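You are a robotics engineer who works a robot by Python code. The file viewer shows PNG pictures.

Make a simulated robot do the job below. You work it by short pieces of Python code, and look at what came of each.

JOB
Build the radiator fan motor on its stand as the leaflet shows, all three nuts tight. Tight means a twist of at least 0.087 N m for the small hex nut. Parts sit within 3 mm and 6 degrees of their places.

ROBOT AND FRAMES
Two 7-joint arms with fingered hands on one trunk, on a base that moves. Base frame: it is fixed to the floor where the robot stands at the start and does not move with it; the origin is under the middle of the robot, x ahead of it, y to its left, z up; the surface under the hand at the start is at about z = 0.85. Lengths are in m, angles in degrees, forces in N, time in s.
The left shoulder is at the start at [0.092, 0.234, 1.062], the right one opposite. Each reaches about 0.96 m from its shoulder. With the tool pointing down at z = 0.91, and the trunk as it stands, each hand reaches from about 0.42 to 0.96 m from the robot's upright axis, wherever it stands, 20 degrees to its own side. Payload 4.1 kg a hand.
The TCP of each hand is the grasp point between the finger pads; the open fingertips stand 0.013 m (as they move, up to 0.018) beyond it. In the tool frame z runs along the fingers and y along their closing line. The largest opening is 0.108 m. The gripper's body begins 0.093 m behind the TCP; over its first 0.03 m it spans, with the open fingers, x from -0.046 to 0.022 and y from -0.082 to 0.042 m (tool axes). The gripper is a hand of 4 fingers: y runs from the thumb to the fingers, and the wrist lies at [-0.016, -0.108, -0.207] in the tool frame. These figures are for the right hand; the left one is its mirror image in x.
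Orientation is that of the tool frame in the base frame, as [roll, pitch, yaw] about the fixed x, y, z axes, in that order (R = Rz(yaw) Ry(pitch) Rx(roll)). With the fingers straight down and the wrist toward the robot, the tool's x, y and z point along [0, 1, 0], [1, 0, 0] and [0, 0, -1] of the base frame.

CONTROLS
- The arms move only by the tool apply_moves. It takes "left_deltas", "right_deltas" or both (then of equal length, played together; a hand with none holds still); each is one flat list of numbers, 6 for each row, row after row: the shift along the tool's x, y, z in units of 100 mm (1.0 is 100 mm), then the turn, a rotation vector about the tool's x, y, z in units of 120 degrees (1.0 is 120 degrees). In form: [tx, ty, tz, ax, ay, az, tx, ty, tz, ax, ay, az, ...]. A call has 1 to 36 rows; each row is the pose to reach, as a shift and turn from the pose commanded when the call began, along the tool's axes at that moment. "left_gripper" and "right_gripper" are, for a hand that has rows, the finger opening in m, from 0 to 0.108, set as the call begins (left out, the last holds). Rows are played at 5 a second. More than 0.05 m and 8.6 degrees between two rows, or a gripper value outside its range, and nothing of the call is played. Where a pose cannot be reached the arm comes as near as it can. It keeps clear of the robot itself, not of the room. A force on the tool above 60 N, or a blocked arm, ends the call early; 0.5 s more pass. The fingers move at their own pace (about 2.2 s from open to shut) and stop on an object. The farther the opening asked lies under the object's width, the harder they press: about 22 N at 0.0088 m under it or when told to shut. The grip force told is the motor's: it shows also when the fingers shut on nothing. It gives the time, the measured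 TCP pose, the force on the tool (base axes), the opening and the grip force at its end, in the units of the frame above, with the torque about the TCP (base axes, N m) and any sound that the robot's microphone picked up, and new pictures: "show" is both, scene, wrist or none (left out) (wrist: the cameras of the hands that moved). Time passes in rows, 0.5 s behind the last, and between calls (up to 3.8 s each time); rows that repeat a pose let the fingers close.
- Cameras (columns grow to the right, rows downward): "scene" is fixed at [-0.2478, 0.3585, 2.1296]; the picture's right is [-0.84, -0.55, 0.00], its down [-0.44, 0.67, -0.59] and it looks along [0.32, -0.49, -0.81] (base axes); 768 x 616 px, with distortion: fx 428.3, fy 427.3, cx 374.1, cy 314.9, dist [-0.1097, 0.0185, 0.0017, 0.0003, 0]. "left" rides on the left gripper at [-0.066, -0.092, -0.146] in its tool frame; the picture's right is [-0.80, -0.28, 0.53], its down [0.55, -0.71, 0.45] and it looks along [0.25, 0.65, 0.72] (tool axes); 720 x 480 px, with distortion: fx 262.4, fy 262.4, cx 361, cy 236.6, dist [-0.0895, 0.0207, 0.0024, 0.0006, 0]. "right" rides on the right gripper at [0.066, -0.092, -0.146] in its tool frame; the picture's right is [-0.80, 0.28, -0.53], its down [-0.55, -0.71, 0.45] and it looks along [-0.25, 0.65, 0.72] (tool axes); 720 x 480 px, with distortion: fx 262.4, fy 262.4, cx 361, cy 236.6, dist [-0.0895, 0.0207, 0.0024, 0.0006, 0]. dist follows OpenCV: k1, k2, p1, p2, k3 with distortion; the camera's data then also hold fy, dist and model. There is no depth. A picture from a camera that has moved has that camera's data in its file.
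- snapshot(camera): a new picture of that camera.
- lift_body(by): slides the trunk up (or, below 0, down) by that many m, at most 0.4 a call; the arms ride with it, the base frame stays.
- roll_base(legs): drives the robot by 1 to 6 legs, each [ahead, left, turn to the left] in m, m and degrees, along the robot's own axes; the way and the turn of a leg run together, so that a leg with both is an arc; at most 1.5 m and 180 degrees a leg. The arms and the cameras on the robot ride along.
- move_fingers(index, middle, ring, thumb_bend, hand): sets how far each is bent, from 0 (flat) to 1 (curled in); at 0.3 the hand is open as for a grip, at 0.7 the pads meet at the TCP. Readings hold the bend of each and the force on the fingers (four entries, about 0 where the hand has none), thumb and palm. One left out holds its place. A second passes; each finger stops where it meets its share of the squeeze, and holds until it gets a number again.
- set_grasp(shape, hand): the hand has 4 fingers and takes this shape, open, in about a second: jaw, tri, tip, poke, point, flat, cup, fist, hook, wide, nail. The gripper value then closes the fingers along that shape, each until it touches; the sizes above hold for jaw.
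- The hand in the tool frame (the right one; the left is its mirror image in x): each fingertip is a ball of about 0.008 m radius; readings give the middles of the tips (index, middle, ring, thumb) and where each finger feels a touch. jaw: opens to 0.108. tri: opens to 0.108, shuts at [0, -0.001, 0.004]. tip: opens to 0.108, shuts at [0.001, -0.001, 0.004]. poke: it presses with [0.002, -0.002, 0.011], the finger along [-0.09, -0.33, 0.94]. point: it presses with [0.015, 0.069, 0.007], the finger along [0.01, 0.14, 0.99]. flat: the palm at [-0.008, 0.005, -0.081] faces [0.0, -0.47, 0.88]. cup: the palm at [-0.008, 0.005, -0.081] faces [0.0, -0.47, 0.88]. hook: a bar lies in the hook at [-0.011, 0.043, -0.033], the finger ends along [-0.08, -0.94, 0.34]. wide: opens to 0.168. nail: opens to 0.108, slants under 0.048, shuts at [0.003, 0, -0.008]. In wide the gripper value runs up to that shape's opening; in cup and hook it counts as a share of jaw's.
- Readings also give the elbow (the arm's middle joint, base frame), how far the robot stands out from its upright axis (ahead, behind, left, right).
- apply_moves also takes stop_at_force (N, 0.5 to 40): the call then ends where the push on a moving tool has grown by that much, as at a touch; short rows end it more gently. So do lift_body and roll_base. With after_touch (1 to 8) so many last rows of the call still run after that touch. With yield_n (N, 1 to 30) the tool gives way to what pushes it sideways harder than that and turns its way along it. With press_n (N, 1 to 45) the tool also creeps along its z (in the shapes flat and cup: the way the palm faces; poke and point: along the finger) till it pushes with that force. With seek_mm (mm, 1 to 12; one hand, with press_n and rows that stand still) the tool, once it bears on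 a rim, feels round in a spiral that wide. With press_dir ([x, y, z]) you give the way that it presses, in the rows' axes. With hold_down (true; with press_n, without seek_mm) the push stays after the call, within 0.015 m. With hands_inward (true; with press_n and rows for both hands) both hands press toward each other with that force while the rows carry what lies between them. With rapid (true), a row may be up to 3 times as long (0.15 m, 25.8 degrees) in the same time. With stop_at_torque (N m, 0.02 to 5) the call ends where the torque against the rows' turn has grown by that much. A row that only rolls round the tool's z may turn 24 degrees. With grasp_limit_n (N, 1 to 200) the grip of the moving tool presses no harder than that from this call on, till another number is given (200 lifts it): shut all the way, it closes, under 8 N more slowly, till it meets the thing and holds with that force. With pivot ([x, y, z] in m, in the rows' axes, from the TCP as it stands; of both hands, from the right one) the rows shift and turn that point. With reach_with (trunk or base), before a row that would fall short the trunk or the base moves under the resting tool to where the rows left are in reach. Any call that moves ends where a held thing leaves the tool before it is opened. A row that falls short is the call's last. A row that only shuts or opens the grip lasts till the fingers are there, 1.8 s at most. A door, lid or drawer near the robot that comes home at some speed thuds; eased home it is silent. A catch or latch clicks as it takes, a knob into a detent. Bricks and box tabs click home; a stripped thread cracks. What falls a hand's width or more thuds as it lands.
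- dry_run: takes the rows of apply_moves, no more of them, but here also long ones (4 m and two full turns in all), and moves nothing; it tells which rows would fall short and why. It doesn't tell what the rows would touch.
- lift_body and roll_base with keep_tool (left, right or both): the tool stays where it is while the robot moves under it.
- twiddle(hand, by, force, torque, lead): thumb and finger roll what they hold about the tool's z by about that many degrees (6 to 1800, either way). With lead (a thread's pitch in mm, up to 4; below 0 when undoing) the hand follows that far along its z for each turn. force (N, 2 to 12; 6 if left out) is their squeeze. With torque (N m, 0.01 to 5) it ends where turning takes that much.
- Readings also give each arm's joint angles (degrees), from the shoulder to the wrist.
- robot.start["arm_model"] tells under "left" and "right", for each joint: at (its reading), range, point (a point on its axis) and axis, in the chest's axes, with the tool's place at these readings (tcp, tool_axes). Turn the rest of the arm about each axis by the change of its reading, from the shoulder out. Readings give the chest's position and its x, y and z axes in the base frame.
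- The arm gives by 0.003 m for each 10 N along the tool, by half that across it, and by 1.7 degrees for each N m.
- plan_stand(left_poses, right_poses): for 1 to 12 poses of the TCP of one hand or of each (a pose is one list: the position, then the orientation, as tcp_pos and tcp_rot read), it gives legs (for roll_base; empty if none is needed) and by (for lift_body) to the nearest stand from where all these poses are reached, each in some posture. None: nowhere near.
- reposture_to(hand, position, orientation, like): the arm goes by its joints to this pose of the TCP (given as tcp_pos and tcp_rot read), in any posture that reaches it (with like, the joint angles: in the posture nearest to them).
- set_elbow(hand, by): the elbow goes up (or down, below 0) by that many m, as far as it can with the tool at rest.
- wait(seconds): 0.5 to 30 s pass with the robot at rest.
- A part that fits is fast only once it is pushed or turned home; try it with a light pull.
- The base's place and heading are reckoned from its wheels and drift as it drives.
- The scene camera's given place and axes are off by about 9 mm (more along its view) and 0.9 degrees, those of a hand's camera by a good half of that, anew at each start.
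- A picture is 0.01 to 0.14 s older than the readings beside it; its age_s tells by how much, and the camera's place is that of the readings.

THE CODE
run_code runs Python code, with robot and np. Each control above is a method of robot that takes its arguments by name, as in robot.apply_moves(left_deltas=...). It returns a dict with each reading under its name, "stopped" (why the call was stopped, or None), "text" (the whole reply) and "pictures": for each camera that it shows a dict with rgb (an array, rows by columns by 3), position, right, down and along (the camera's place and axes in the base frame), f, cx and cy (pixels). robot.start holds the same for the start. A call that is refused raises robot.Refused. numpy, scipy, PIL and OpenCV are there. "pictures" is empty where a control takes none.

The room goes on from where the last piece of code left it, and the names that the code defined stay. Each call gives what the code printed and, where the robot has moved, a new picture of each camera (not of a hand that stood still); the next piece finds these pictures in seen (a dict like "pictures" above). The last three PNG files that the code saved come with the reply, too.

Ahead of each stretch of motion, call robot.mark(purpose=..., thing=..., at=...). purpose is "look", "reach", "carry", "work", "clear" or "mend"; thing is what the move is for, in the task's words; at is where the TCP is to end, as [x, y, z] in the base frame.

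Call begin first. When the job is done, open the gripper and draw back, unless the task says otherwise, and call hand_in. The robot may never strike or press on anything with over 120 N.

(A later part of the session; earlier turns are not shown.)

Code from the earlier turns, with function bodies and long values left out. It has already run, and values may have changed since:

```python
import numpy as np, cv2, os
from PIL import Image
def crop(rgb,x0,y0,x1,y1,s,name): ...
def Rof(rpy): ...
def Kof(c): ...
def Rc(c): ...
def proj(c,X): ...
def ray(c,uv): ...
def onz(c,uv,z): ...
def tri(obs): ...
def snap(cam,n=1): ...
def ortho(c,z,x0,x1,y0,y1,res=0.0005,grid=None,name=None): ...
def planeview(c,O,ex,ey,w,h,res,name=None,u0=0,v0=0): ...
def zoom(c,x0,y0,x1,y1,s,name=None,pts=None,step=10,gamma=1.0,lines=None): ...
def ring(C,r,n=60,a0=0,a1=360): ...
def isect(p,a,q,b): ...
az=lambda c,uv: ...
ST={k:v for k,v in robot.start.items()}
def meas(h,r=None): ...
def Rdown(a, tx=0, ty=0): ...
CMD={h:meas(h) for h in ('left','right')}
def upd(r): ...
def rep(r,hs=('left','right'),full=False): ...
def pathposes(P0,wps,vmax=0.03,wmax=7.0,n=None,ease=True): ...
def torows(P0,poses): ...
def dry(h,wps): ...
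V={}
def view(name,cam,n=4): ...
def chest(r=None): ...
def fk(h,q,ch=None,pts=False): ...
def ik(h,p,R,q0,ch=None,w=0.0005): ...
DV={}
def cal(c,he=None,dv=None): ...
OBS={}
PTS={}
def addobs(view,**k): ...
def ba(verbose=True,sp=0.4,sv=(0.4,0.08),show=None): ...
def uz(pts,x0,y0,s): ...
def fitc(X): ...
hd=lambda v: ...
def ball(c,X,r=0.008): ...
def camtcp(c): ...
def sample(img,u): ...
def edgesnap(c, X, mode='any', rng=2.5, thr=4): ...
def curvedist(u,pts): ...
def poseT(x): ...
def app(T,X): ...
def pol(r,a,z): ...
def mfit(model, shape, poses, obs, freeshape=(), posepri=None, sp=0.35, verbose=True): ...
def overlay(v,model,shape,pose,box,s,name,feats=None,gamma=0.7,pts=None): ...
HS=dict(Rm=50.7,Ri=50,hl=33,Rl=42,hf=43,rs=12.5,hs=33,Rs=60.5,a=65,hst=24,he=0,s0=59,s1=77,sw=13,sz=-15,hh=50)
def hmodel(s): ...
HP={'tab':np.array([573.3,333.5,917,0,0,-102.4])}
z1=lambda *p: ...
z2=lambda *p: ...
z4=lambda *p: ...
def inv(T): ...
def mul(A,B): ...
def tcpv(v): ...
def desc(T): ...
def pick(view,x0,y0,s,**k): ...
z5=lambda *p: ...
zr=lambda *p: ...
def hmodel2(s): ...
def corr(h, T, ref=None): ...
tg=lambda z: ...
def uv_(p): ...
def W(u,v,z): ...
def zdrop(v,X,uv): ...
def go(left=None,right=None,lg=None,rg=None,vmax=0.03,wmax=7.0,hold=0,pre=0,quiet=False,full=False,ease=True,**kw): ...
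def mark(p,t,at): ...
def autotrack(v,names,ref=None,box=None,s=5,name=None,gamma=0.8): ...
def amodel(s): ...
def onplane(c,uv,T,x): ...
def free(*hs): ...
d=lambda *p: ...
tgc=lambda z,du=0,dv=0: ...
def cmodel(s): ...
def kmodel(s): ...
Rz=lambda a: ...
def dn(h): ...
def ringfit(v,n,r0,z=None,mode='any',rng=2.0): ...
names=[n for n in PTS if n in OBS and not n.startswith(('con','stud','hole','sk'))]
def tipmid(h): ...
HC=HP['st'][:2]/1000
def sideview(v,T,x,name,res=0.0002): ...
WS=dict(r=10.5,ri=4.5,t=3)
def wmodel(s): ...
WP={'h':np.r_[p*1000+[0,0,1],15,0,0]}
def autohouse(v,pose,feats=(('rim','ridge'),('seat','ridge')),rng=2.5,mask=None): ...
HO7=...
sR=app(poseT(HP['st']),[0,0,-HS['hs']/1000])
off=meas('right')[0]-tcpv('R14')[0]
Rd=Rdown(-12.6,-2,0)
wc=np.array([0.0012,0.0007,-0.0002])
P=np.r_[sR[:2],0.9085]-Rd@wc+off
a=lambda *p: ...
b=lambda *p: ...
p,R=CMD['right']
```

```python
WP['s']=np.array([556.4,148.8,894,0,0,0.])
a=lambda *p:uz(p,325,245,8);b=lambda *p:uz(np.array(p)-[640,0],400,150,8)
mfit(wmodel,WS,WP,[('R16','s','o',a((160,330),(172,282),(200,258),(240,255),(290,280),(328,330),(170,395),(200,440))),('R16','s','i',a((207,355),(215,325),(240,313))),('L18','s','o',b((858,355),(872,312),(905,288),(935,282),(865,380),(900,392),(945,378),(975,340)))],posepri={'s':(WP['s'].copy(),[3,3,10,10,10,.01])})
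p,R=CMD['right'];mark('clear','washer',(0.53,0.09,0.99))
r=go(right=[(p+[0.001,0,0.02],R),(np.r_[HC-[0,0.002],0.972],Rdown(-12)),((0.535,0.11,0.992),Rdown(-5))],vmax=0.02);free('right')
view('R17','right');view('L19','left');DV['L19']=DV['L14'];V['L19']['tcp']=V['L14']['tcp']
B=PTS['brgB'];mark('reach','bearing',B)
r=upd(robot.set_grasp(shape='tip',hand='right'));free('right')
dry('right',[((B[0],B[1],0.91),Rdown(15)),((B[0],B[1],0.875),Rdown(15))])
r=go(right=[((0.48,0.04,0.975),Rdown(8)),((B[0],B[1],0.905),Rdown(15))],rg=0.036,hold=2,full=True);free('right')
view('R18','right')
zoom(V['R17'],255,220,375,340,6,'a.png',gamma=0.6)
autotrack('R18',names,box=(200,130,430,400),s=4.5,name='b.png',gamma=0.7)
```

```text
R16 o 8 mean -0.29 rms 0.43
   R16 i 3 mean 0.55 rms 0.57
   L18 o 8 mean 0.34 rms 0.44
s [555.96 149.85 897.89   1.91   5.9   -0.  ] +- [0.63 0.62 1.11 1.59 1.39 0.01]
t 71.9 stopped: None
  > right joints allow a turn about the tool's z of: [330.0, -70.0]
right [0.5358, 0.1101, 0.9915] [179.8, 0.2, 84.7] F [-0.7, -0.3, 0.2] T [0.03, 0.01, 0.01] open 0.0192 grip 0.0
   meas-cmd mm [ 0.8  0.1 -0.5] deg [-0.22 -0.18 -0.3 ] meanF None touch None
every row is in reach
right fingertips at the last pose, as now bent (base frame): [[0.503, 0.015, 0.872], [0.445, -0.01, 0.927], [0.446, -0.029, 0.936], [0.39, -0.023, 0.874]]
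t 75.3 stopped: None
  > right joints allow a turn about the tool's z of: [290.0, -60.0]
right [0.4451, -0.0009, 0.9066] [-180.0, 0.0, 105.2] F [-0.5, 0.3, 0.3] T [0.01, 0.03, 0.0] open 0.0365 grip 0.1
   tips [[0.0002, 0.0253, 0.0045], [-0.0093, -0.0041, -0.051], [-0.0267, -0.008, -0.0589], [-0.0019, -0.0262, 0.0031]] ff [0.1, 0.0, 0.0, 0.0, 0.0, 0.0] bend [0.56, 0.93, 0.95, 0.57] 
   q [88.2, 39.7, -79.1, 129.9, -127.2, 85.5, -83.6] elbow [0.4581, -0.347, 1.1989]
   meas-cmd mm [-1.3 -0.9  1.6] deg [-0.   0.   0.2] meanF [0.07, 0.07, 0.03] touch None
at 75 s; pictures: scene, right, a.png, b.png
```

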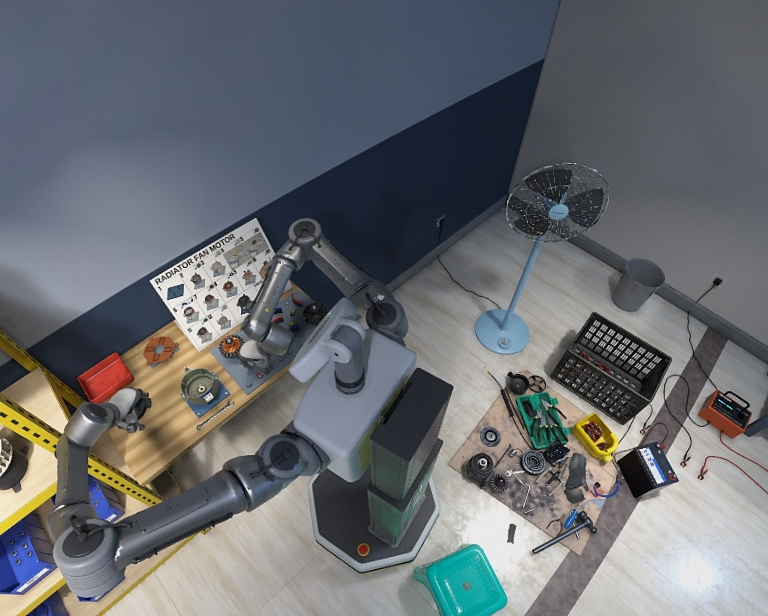

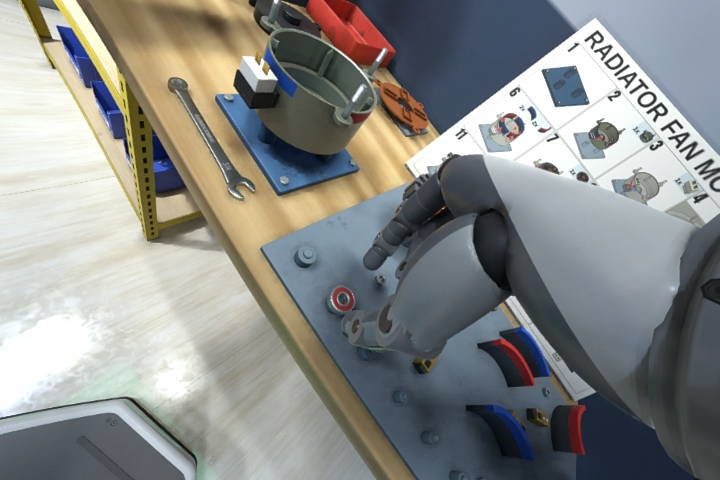

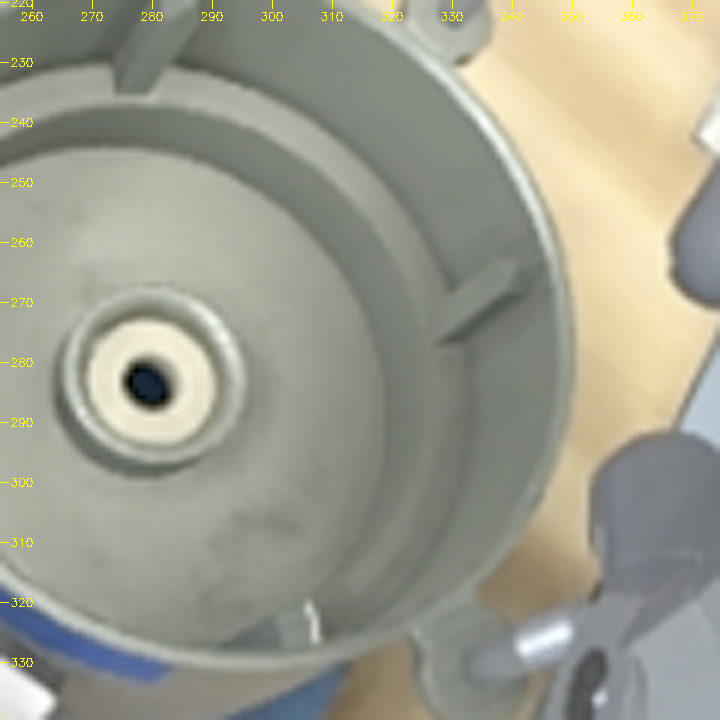

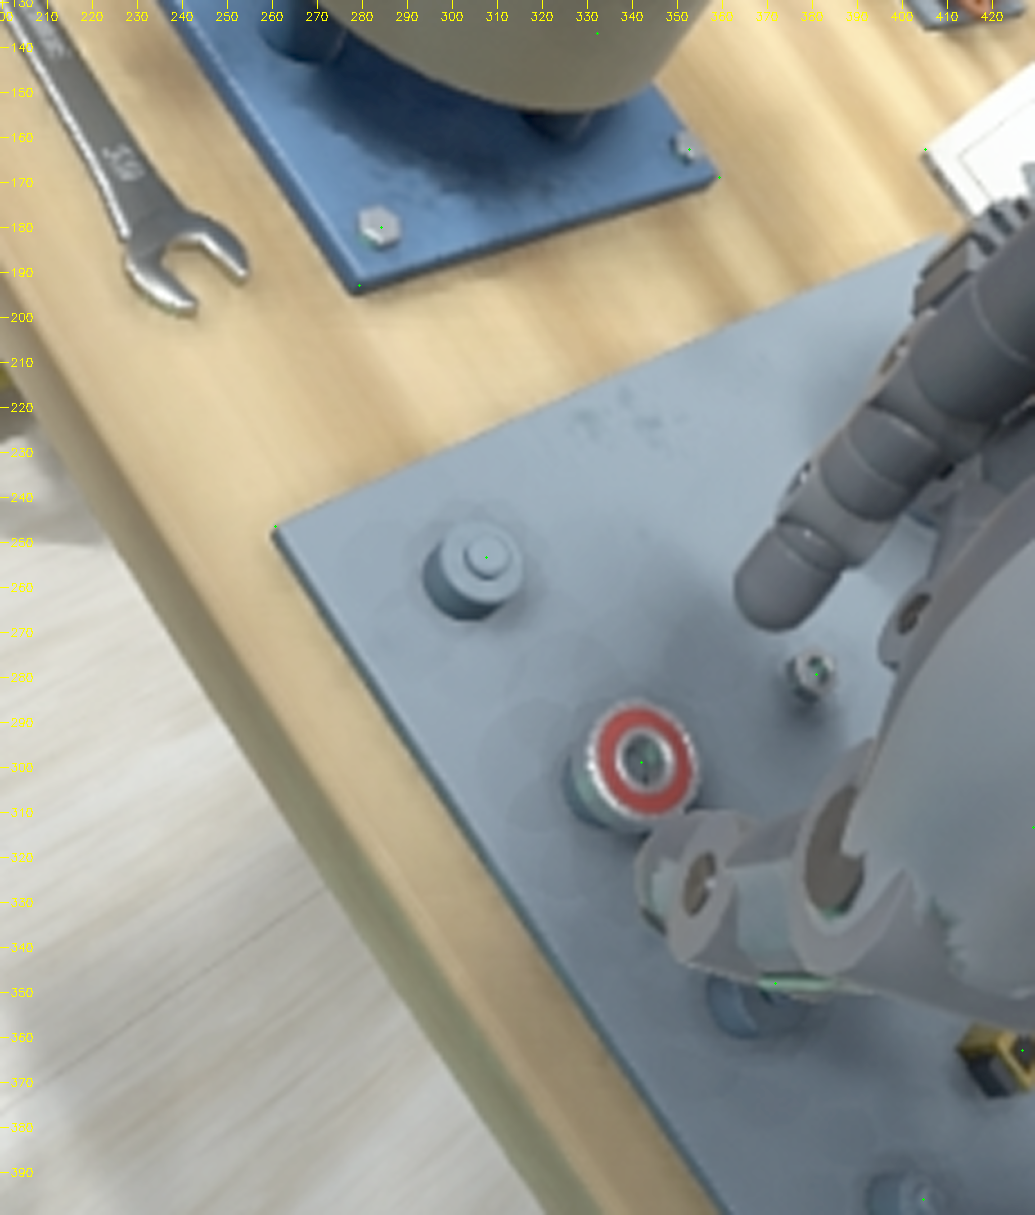

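```python
pick('R18',200,130,4.5,scrFR=(378,226),scrBR=(687,146),matFL=(275,527),peg1=(487,553),brgB=(643,760),nutB=(815,670),leafBL=(924,152))
ba(verbose=False,show=('brgB',))
DV['L19']=DV['L14']
HP['t']=HP['st'].copy()
for it in range(2):
    ob=[]
    for v in ('R17','L19'):
        c=cal(v);M=hmodel2(HS)
        ob+=[(v,'t','rim',edgesnap(c,app(poseT(HP['t']),M['rim']/1000),'ridge',2.5,thr=20)),(v,'t','seat',edgesnap(c,app(poseT(HP['t']),M['seat']/1000),'ridge',2,thr=12))]
    mfit(hmodel2,HS,HP,ob,freeshape=['hs'],posepri={'t':(HP['st'].copy(),[3,3,3,.1,.1,.1])},verbose=it)
WP['s']=np.array([556.4,148.8,896,0,0,0.])
for it in range(3):
    ob=[]
    for v in ('R17','L19'):
        ob+=[(v,'s','o',edgesnap(cal(v),app(poseT(WP['s']),wmodel(WS)['o']/1000),'any',1.6,thr=20))]
    mfit(wmodel,WS,WP,ob,posepri={'s':(np.array([556.4,148.8,896,0,0,0.]),[3,3,10,10,10,.01])},verbose=it==2)
i1=overlay('R17',wmodel,WS,WP['s'],(255,258,305,308),11,None,feats=['o','i']);i2=overlay('L19',wmodel,WS,WP['s'],(410,165,460,215),11,None,feats=['o','i'])
Image.fromarray(np.hstack([i1,i2])).save('a.png')
c=cal('R18');B=PTS['brgB']
zoom(c,315,275,370,330,12,'b.png',lines=[proj(c,ring(B,0.011)),proj(c,ring(B-[0,0,0.007],0.011))])
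zoom(cal('L10'),405,225,465,285,11,'c.png',gamma=0.6,lines=[proj(cal('L10'),ring(B,0.011)),proj(cal('L10'),ring(B-[0,0,0.007],0.011))])
```

```text
left [-1.35  1.75 -4.97  0.52 -0.02  0.31] +- [0.47 0.45 0.71 0.08 0.08 0.07]
right [-0.65 -0.34  3.91 -0.1  -0.06 -0.23] +- [0.54 0.54 0.78 0.09 0.09 0.07]
scene [ 5.96 -5.57 -4.71  0.13 -0.1  -0.43] +- [4.83 4.89 4.06 0.18 0.21 0.13]
L10 14 rms 0.40 [-0.5   0.39  0.86 -0.03  0.04  0.11] [('scrBR', array([-0.2,  1.2])), ('plFR', array([1. , 0.1]))]
L7 17 rms 0.26 [-0.09 -0.32 -0.18  0.03  0.   -0.06] [('plFR', array([-0.1, -1. ]))]
brgB [ 0.4464 -0.0001  0.8747] [0.3 0.4 0.7]
{'hs': '40.81+-0.36'}
t [555.39 149.53 940.77   0.13   0.21 167.25] +- [0.16 0.13 0.33 0.09 0.09 0.1 ]
   R17 rim 80 mean -0.28 rms 0.97
   R17 seat 40 mean -0.20 rms 0.49
   L19 rim 68 mean -0.08 rms 0.98
   L19 seat 15 mean 0.31 rms 0.34
{'hs': '40.77+-0.36'}
t [555.39 149.54 940.74   0.14   0.21 167.24] +- [0.16 0.13 0.32 0.09 0.09 0.1 ]
s [555.39 149.41 896.9    2.28   4.12   0.  ] +- [0.29 0.22 0.54 1.95 2.12 0.01]
s [555.16 149.48 896.95   2.26   7.36   0.  ] +- [0.29 0.24 0.58 1.85 1.63 0.01]
   R17 o 60 mean -0.20 rms 0.34
   L19 o 60 mean -0.05 rms 0.41
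s [555.19 149.48 896.9    2.62   7.09  -0.  ] +- [0.28 0.24 0.56 1.82 1.7  0.01]
at 75 s; pictures: a.png, b.png, c.png
```

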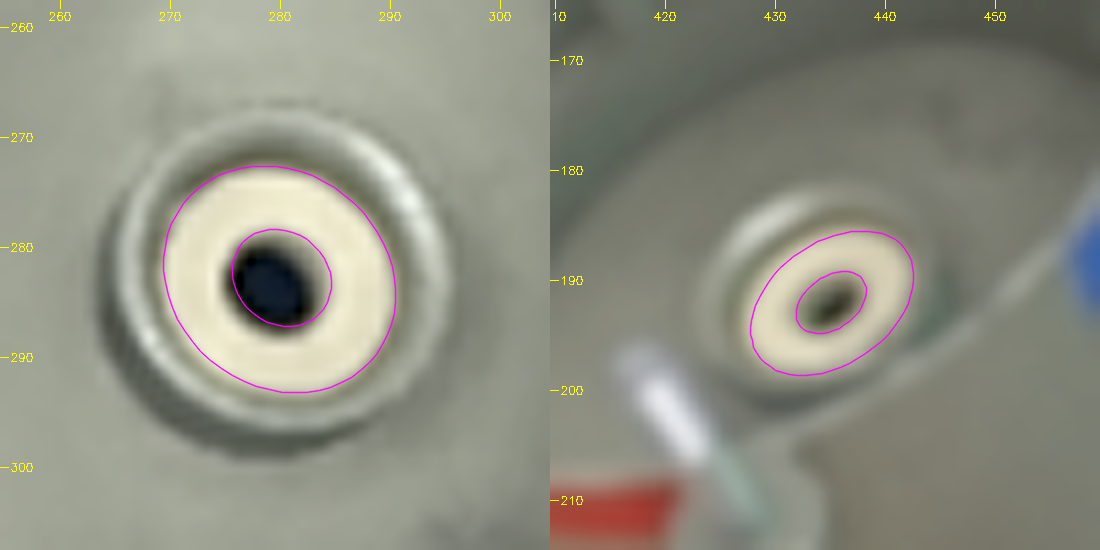

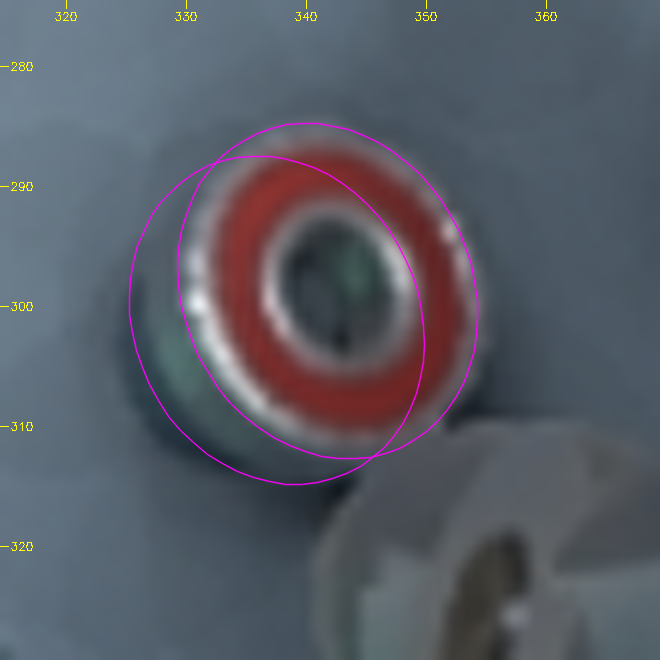

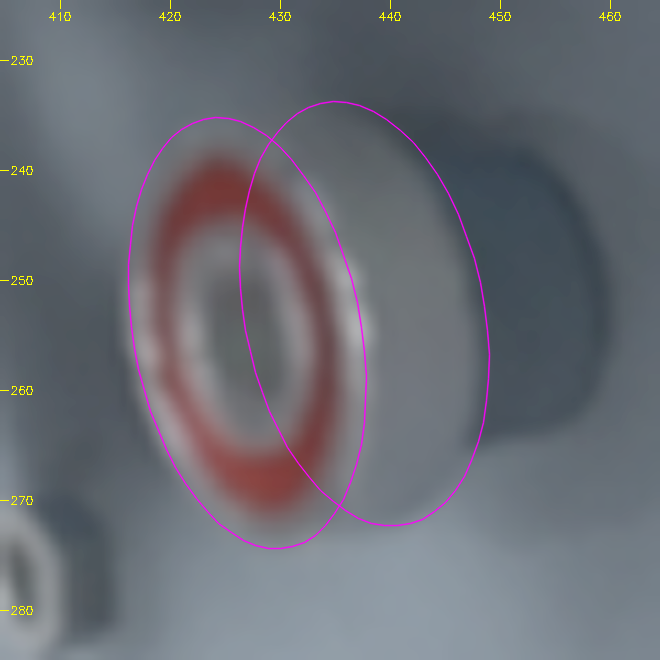

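```python
c=cal('R18');B=onz(c,OBS['brgB']['R18'],PTS['brgB'][2])+(meas('right')[0]-tcpv('R18')[0]);print(B)
Rb=Rdown(15);P=np.r_[B[:2],0.8768]-Rb@np.array([-0.0005,-0.0005,0])
r=go(right=[(P,Rb)],vmax=0.012,hold=1);free('right')
e=P-meas('right')[0]
r=go(right=[(P,Rb)],rg=0.0,grasp_limit_n=8,hold=4,full=True);free('right')
view('R19','right')
c=cal('R19')
zoom(c,330,245,410,335,10,'a.png',gamma=0.7,lines=[proj(c,ring(PTS['brgB'],0.011))])
```

```text
[ 0.4467 -0.0002  0.8747]
t 76.3 stopped: None
  > right joints allow a turn about the tool's z of: [290.0, -60.0]
right [0.4486, 0.0007, 0.876] [-180.0, -0.1, 105.2] F [0.8, -0.3, 0.0] T [-0.01, 0.0, 0.0] open 0.0366 grip 0.2
   meas-cmd mm [ 1.5  0.3 -0.8] deg [0.1  0.03 0.2 ] meanF None touch None
t 77.8 stopped: None
  > right joints allow a turn about the tool's z of: [290.0, -60.0]
right [0.4472, 0.0013, 0.8771] [-179.9, 0.0, 104.7] F [-1.0, -0.6, 0.8] T [0.03, 0.02, -0.02] open 0.0196 grip 7.6
   tips [[0.0014, 0.0159, 0.0044], [-0.009, -0.0042, -0.0543], [-0.0271, -0.007, -0.0624], [-0.0004, -0.0169, 0.003]] ff [4.8, 0.1, 0.0, 0.0, 4.7, 0.0] bend [0.64, 0.95, 0.96, 0.62] 
   q [85.7, 38.0, -81.4, 128.9, -131.2, 85.3, -82.4] elbow [0.4582, -0.3437, 1.1773]
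   meas-cmd mm [0.1 0.9 0.3] deg [-0.03  0.1  -0.3 ] meanF [0.2, 0.46, 0.44] touch [[-0.0013, 0.0095, 0.0036], None, None, [-0.0022, -0.0111, 0.0051]]
at 78 s; pictures: scene, right, a.png
```

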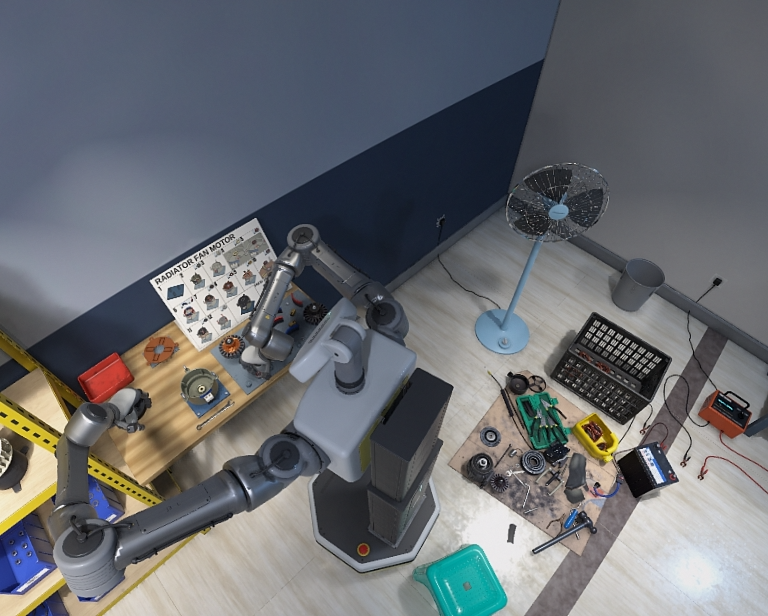

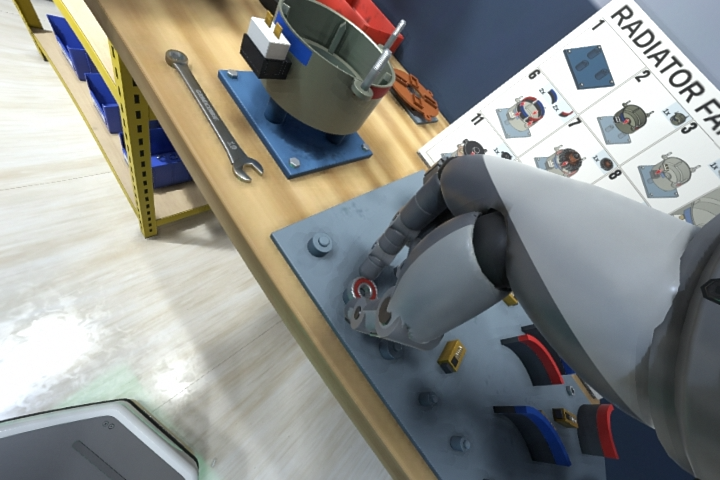

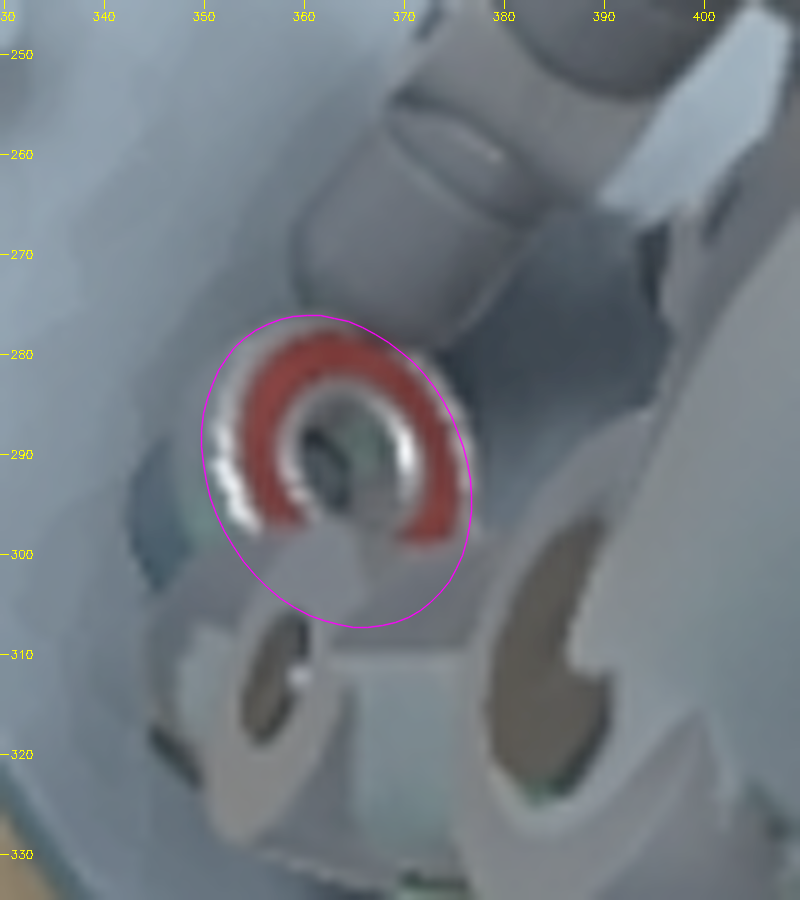

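```python
Tb=(meas('right')[1].T@(PTS['brgB']-meas('right')[0]));print(Tb)
HC=np.array([0.5562,0.1487]);Rb2=Rdown(5)
P=np.r_[HC,0.922]-Rb2@np.r_[-0.0018,-0.0008,0]
mark('carry','bearing',P-[0,0,0.012])
p,R=CMD['right']
r=go(right=[(p+[0,0,0.015],R),((0.47,0.04,0.965),Rdown(12)),((0.535,0.125,0.992),Rdown(7)),(P+[0,-0.002,0.04],Rb2),(P,Rb2)],vmax=0.022,hold=1,full=True);free('right')
view('R20','right');view('L20','left');DV['L20']=DV['L14'];V['L20']['tcp']=V['L14']['tcp']
zoom(V['R20'],290,200,440,380,6,'a.png',gamma=0.6);zoom(V['L20'],395,140,465,215,12,'b.png',gamma=0.6)
```

```text
[-0.0012 -0.0012  0.0024]
t 78.8 stopped: stopped in row 3 (right hand): the held thing left the tool; the commanded pose is now the measured one
  > right joints allow a turn about the tool's z of: [290.0, -60.0]
  > stopped in row 3 (right hand): the held thing left the tool; the commanded pose is now the measured one
right [0.4484, -0.0, 0.8943] [-179.8, 0.0, 104.7] F [-0.4, -1.1, 0.1] T [0.03, -0.01, 0.0] open 0.0025 grip 0.1
   tips [[0.0004, 0.0108, 0.0048], [-0.0098, -0.0044, -0.051], [-0.0273, -0.008, -0.0598], [0.0009, -0.01, 0.0032]] ff [0.1, 0.0, 0.0, 0.0, 0.0, 0.0] bend [0.66, 0.93, 0.95, 0.69] 
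   q [87.4, 39.0, -79.9, 129.2, -128.5, 85.5, -83.2] elbow [0.4591, -0.3436, 1.1869]
   meas-cmd mm [0. 0. 0.] deg [0. 0. 0.] meanF None touch None
at 79 s; pictures: scene, right, a.png, b.png
```

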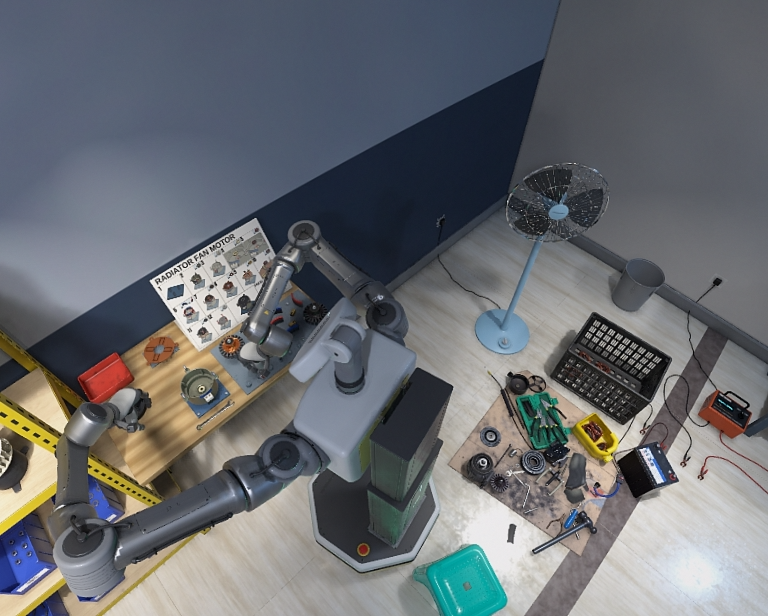

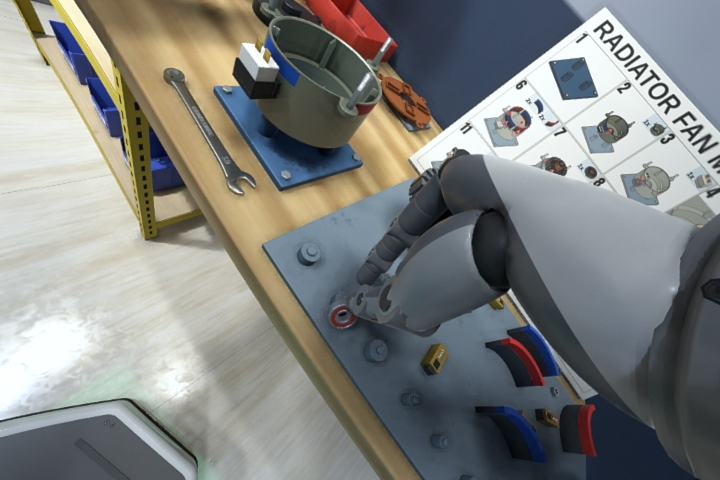

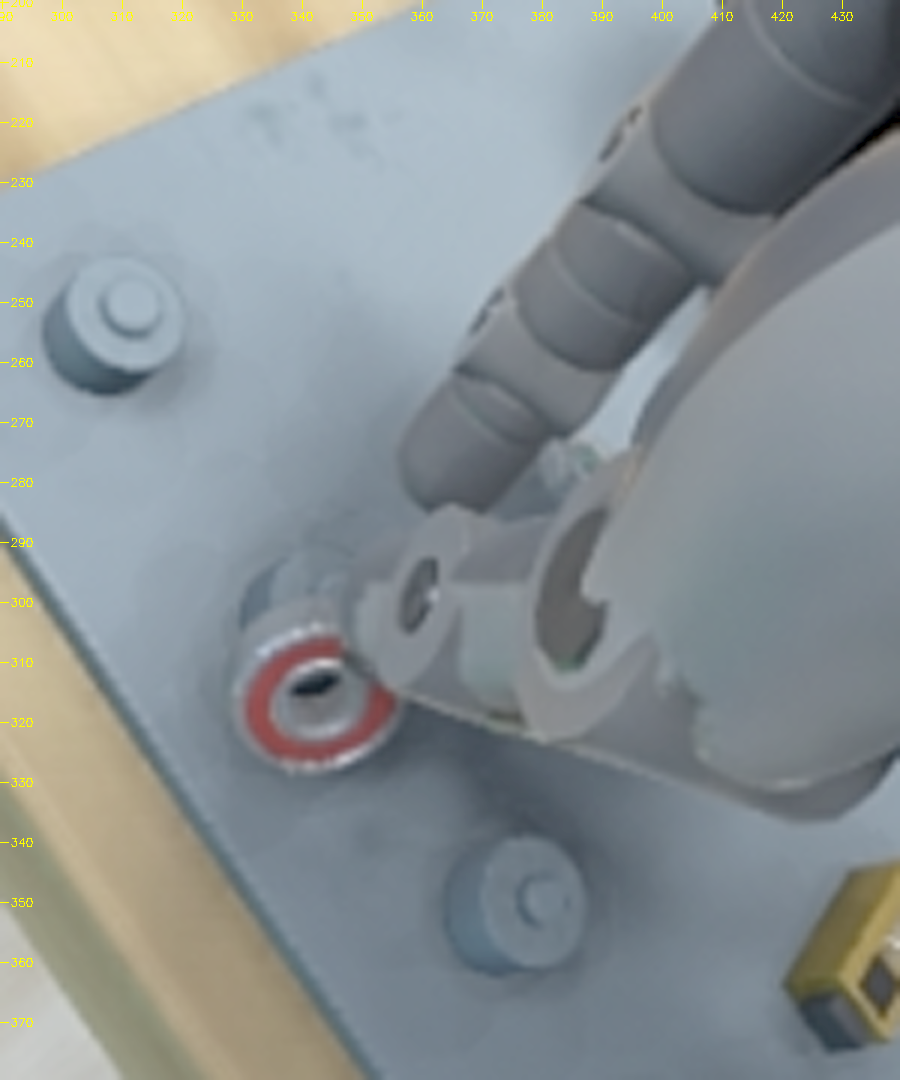

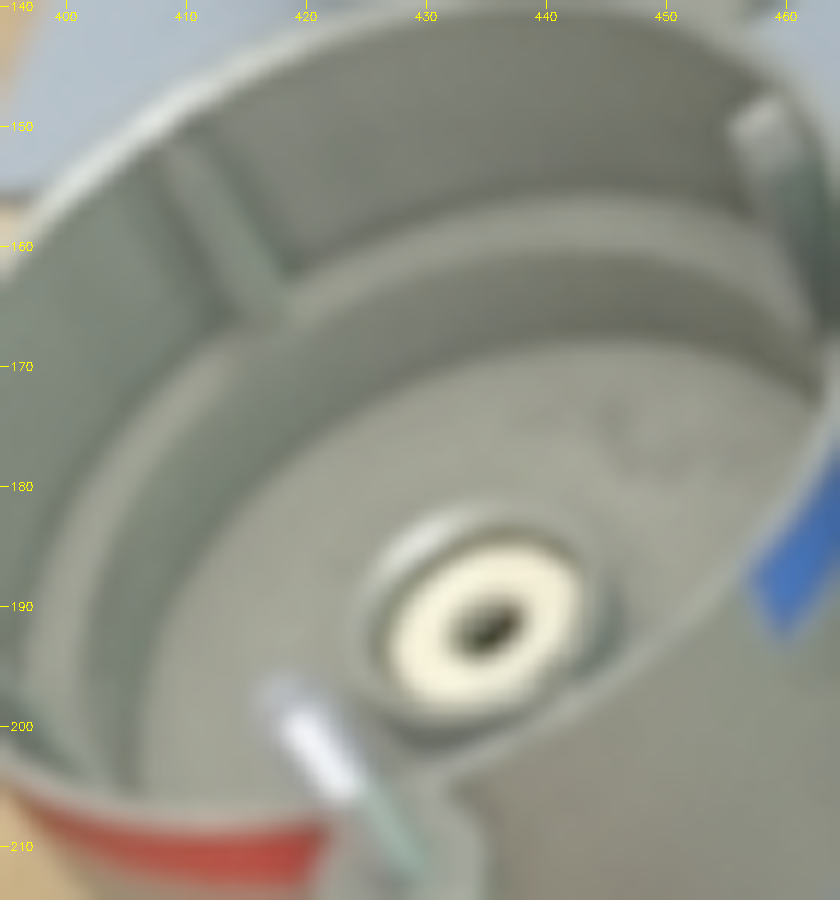

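```python
V['R20']=view('R20','right',8);view('L20','left',8);V['L20']['tcp']=V['L14']['tcp']
zoom(V['R20'],320,285,370,335,16,'a.png',gamma=0.8);zoom(V['L20'],500,75,550,125,16,'b.png',gamma=0.8)
```

```text
at 79 s; pictures: a.png, b.png
```

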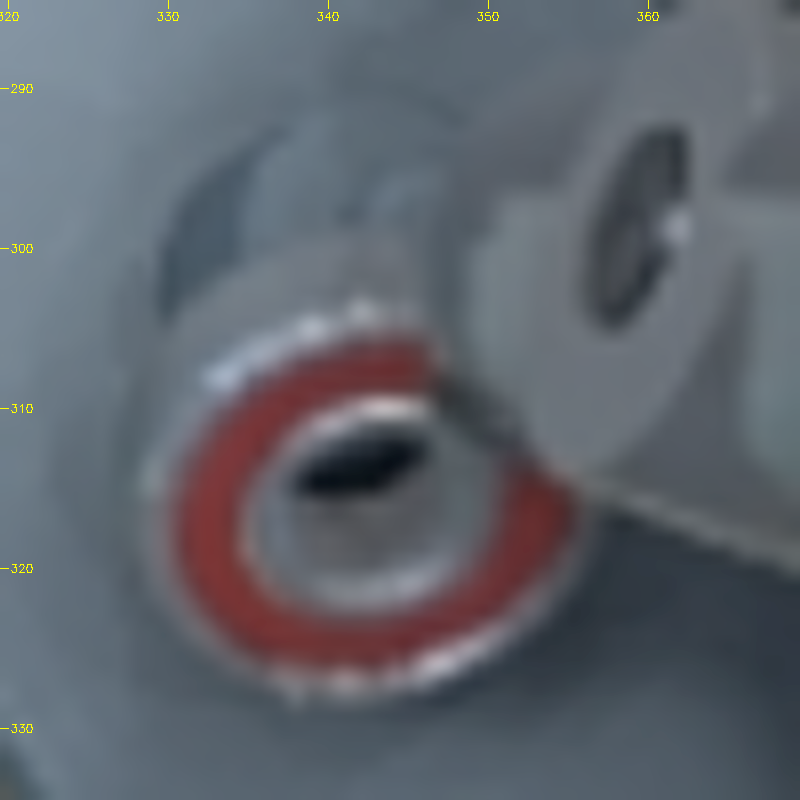

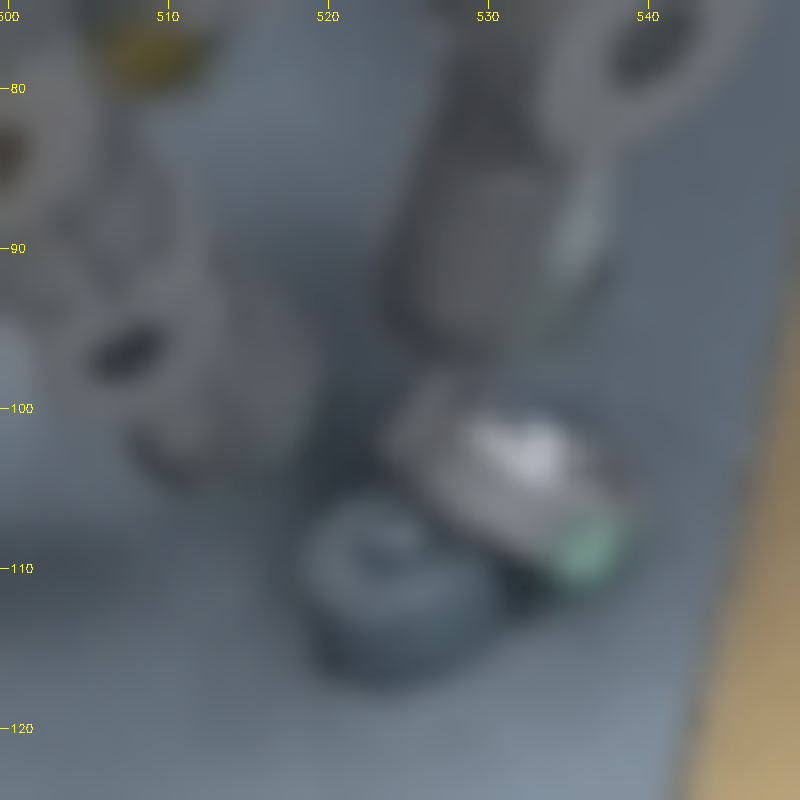

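```python
BS=dict(r=11,ro=9.55,ri=5.9,rb=4,t=7)
def bmodel(s): return {'o':ring((0,0,0),s['r'],60),'ro':ring((0,0,0),s['ro'],60),'ri':ring((0,0,0),s['ri'],40),'b':ring((0,0,0),s['rb'],40),'ob':ring((0,0,-s['t']),s['r'],60),'bb':ring((0,0,-s['t']),s['rb'],40)}
BP={'peg':np.r_[PTS['brgB']*1000,0,0,0]}
a=lambda *p:uz(p,315,275,12)
mfit(bmodel,BS,BP,[('R18','peg','ro',a((205,260),(230,180),(310,143),(400,180),(455,260),(465,350),(430,415),(360,437),(280,405),(222,335))),('R18','peg','ri',a((262,275),(280,215),(330,200),(390,230),(415,300),(395,360),(345,375),(290,340)))],freeshape=['ro','ri'],posepri={'peg':(BP['peg'].copy(),[2,2,.01,.01,.01,.01])})
a=lambda *p:uz(p,320,285,16);b=lambda *p:uz(p,500,75,16)
BP['l']=np.array([437,-12,870,40,-25,0.])
mfit(bmodel,BS,BP,[('R20','l','ro',a((168,530),(185,455),(240,390),(320,345),(400,330),(575,510),(550,575),(490,630),(410,665),(330,678),(250,655),(190,600))),('R20','l','ri',a((240,530),(265,465),(320,415),(390,393),(505,510),(480,565),(420,605),(340,615),(270,590))),
('R20','l','ob',a((165,325),(230,270),(310,235),(380,228))),('R20','l','bb',a((300,492),(360,498),(420,475))),('L20','l','ob',b((385,455),(440,510),(500,555),(560,585))),('L20','l','o',b((445,375),(625,510)))],posepri={'l':(BP['l'].copy(),[10,10,10,50,50,.01])})
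T=poseT(BP['l']);n=T[1][:,2];Bc=app(T,[0,0,-0.0035]);print('centre',Bc,'normal',n,'tilt',np.degrees(np.arccos(n[2])),'azimuth',hd(n),'lowest',app(T,bmodel(BS)['ob']/1000)[:,2].min())
i1=overlay('R20',bmodel,BS,BP['l'],(320,285,370,335),11,None);i2=overlay('L20',bmodel,BS,BP['l'],(500,75,550,125),11,None,feats=['o','ob'])
Image.fromarray(np.hstack([i1,i2])).save('a.png')
```

```text
R18 ro 10 mean -0.02 rms 0.35
   R18 ri 8 mean -0.01 rms 0.21
{'ro': '9.65+-0.11', 'ri': '5.76+-0.11'}
peg [446.88  -0.56 874.66  -0.     0.     0.  ] +- [0.11 0.1  0.01 0.01 0.01 0.01]
   R20 ro 12 mean -0.54 rms 0.67
   R20 ri 9 mean 0.24 rms 0.41
   R20 ob 4 mean -0.60 rms 0.61
   R20 bb 3 mean 0.56 rms 0.57
   L20 ob 4 mean -0.12 rms 0.27
   L20 o 2 [-0.  -0.2]
l [434.13  -5.67 871.24  21.37 -47.47  -0.  ] +- [0.15 0.11 0.26 0.96 1.17 0.01]
centre [ 0.4366 -0.0045  0.8691] normal [-0.7191 -0.3237  0.6148] tilt 52.05904250571358 azimuth -155.7648280759694 lowest 0.8582696990387114
at 79 s; pictures: a.png
```

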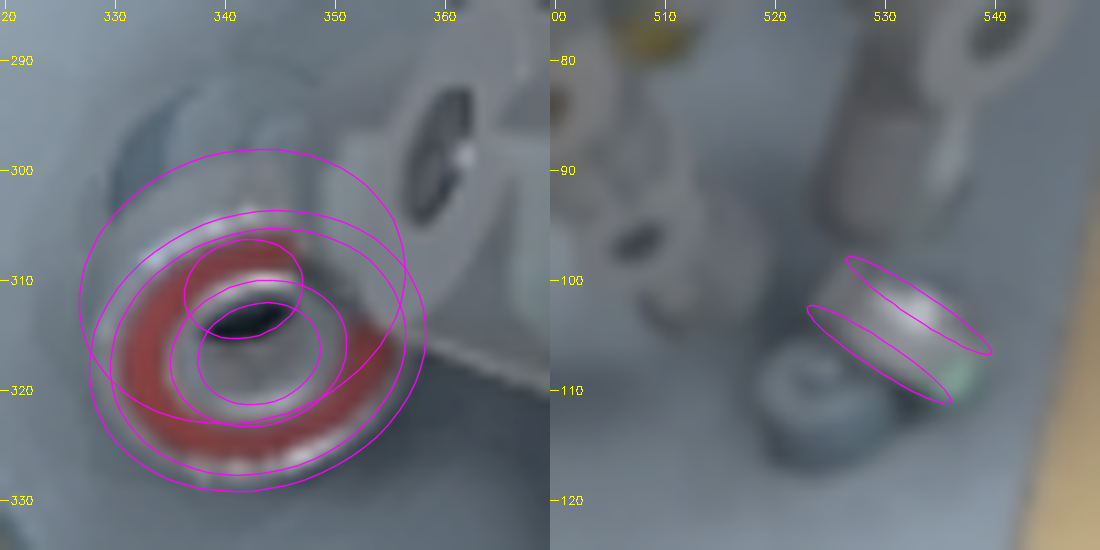

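```python
def dry(h,wps,pr=True):
    r=robot.dry_run(**{h+'_deltas':torows(CMD[h],[(np.array(p,float),R) for p,R in wps])})
    t='\n'.join(l for l in r['text'].split('\n') if 'fingertips' not in l)
    if pr: print(t)
    return t
for t1 in (52,40,30,20):
    R=Rdown(-66,0,t1);print('right t1',t1)
    dry('right',[(Bc+[0,0,0.04],Rdown(-30,0,t1/2)),(Bc-R[:,2]*0.03,R),(Bc-R[:,2]*0.004,R)])
    q,e=ik('right',Bc,R,ST['right_joint angles']);print(np.round(q),round(e,1),np.round(fk('right',q,pts=True)[2][[3,5]],2))
for hdg in (-40,-12,20,50):
  for t2 in (12,22):
    R=Rdown(hdg,0,-t2);print('seat',hdg,t2,dry('right',[((0.5,0.05,0.99),Rdown(hdg/2)),((0.556,0.149,0.96),R),((0.556,0.149,0.91),R)],False)[:150])
```

```text
right t1 52
every row is in reach
[ 101.    5. -108.  124. -125.  114.   48.] 0.0 [[ 0.46 -0.11  1.19]
 [ 0.23  0.02  0.98]]
right t1 40
every row is in reach
[  95.   13.  -99.  123. -122.  114.   31.] 0.0 [[ 0.47 -0.16  1.18]
 [ 0.26  0.04  1.02]]
right t1 30
every row is in reach
[  92.   17.  -93.  120. -118.  114.   18.] 0.0 [[ 0.48 -0.19  1.17]
 [ 0.29  0.05  1.04]]
right t1 20
every row is in reach
[  90.   19.  -88.  116. -113.  114.    6.] 0.0 [[ 0.48 -0.21  1.16]
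 [ 0.31  0.06  1.06]]
seat -40 12 every row is in reach
seat -40 22 right hand would fall short: row 3 (row 3: the arm would meet the other arm; short by 0.025 m and 0.0 degrees; the last pose is in reach with the trun
seat -12 12 every row is in reach
seat -12 22 every row is in reach
seat 20 12 every row is in reach
seat 20 22 every row is in reach
seat 50 12 every row is in reach
seat 50 22 every row is in reach
at 79 s; pictures: scene
```

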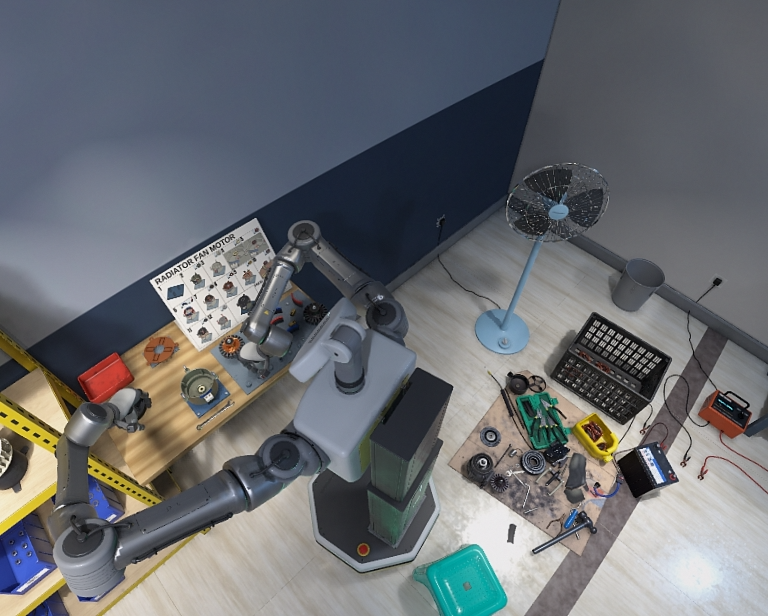

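```python
free('right');p,R=CMD['right']
Rg=Rdown(-65.8,0,46);tm=np.array([-0.0005,-0.0005,0.0038])
Pg=Bc-[0,0,0.0015]-Rg@tm
mark('mend','bearing',Pg)
r=go(right=[(p+[-0.004,0,0.014],Rdown(3,0,5)),(Pg-Rg[:,2]*0.032+[0,0,0.004],Rg)],rg=0.032,hold=2,full=True,wmax=7.5);free('right')
view('R21','right',6);view('L21','left',6);DV['L21']=DV['L14'];V['L21']['tcp']=V['L14']['tcp']
overlay('R21',bmodel,BS,BP['l'],(300,250,400,350),9,'a.png',feats=['ro','ri'])
autotrack('R21',names,box=(120,60,460,460),s=3,name='b.png',gamma=0.7)
```

```text
t 82.7 stopped: None
  > right joints allow a turn about the tool's z of: [260.0, -40.0]
right [0.4118, -0.0152, 0.8983] [179.5, -45.9, 24.4] F [-0.3, 0.9, -0.2] T [0.02, -0.01, 0.01] open 0.0297 grip 0.1
   tips [[-0.0002, 0.0228, 0.0037], [-0.0096, -0.0031, -0.0507], [-0.0275, -0.0067, -0.0604], [-0.0013, -0.0239, 0.0037]] ff [0.0, 0.0, 0.0, 0.0, 0.0, 0.1] bend [0.58, 0.93, 0.95, 0.6] 
   q [103.6, 7.8, -103.1, 129.2, -116.7, 113.9, 46.4] elbow [0.4562, -0.1193, 1.2226]
   meas-cmd mm [-1.9  0.2  1.5] deg [-0.36 -0.05 -0.16] meanF [-0.2, -0.14, -0.17] touch None
at 83 s; pictures: scene, right, a.png, b.png
```

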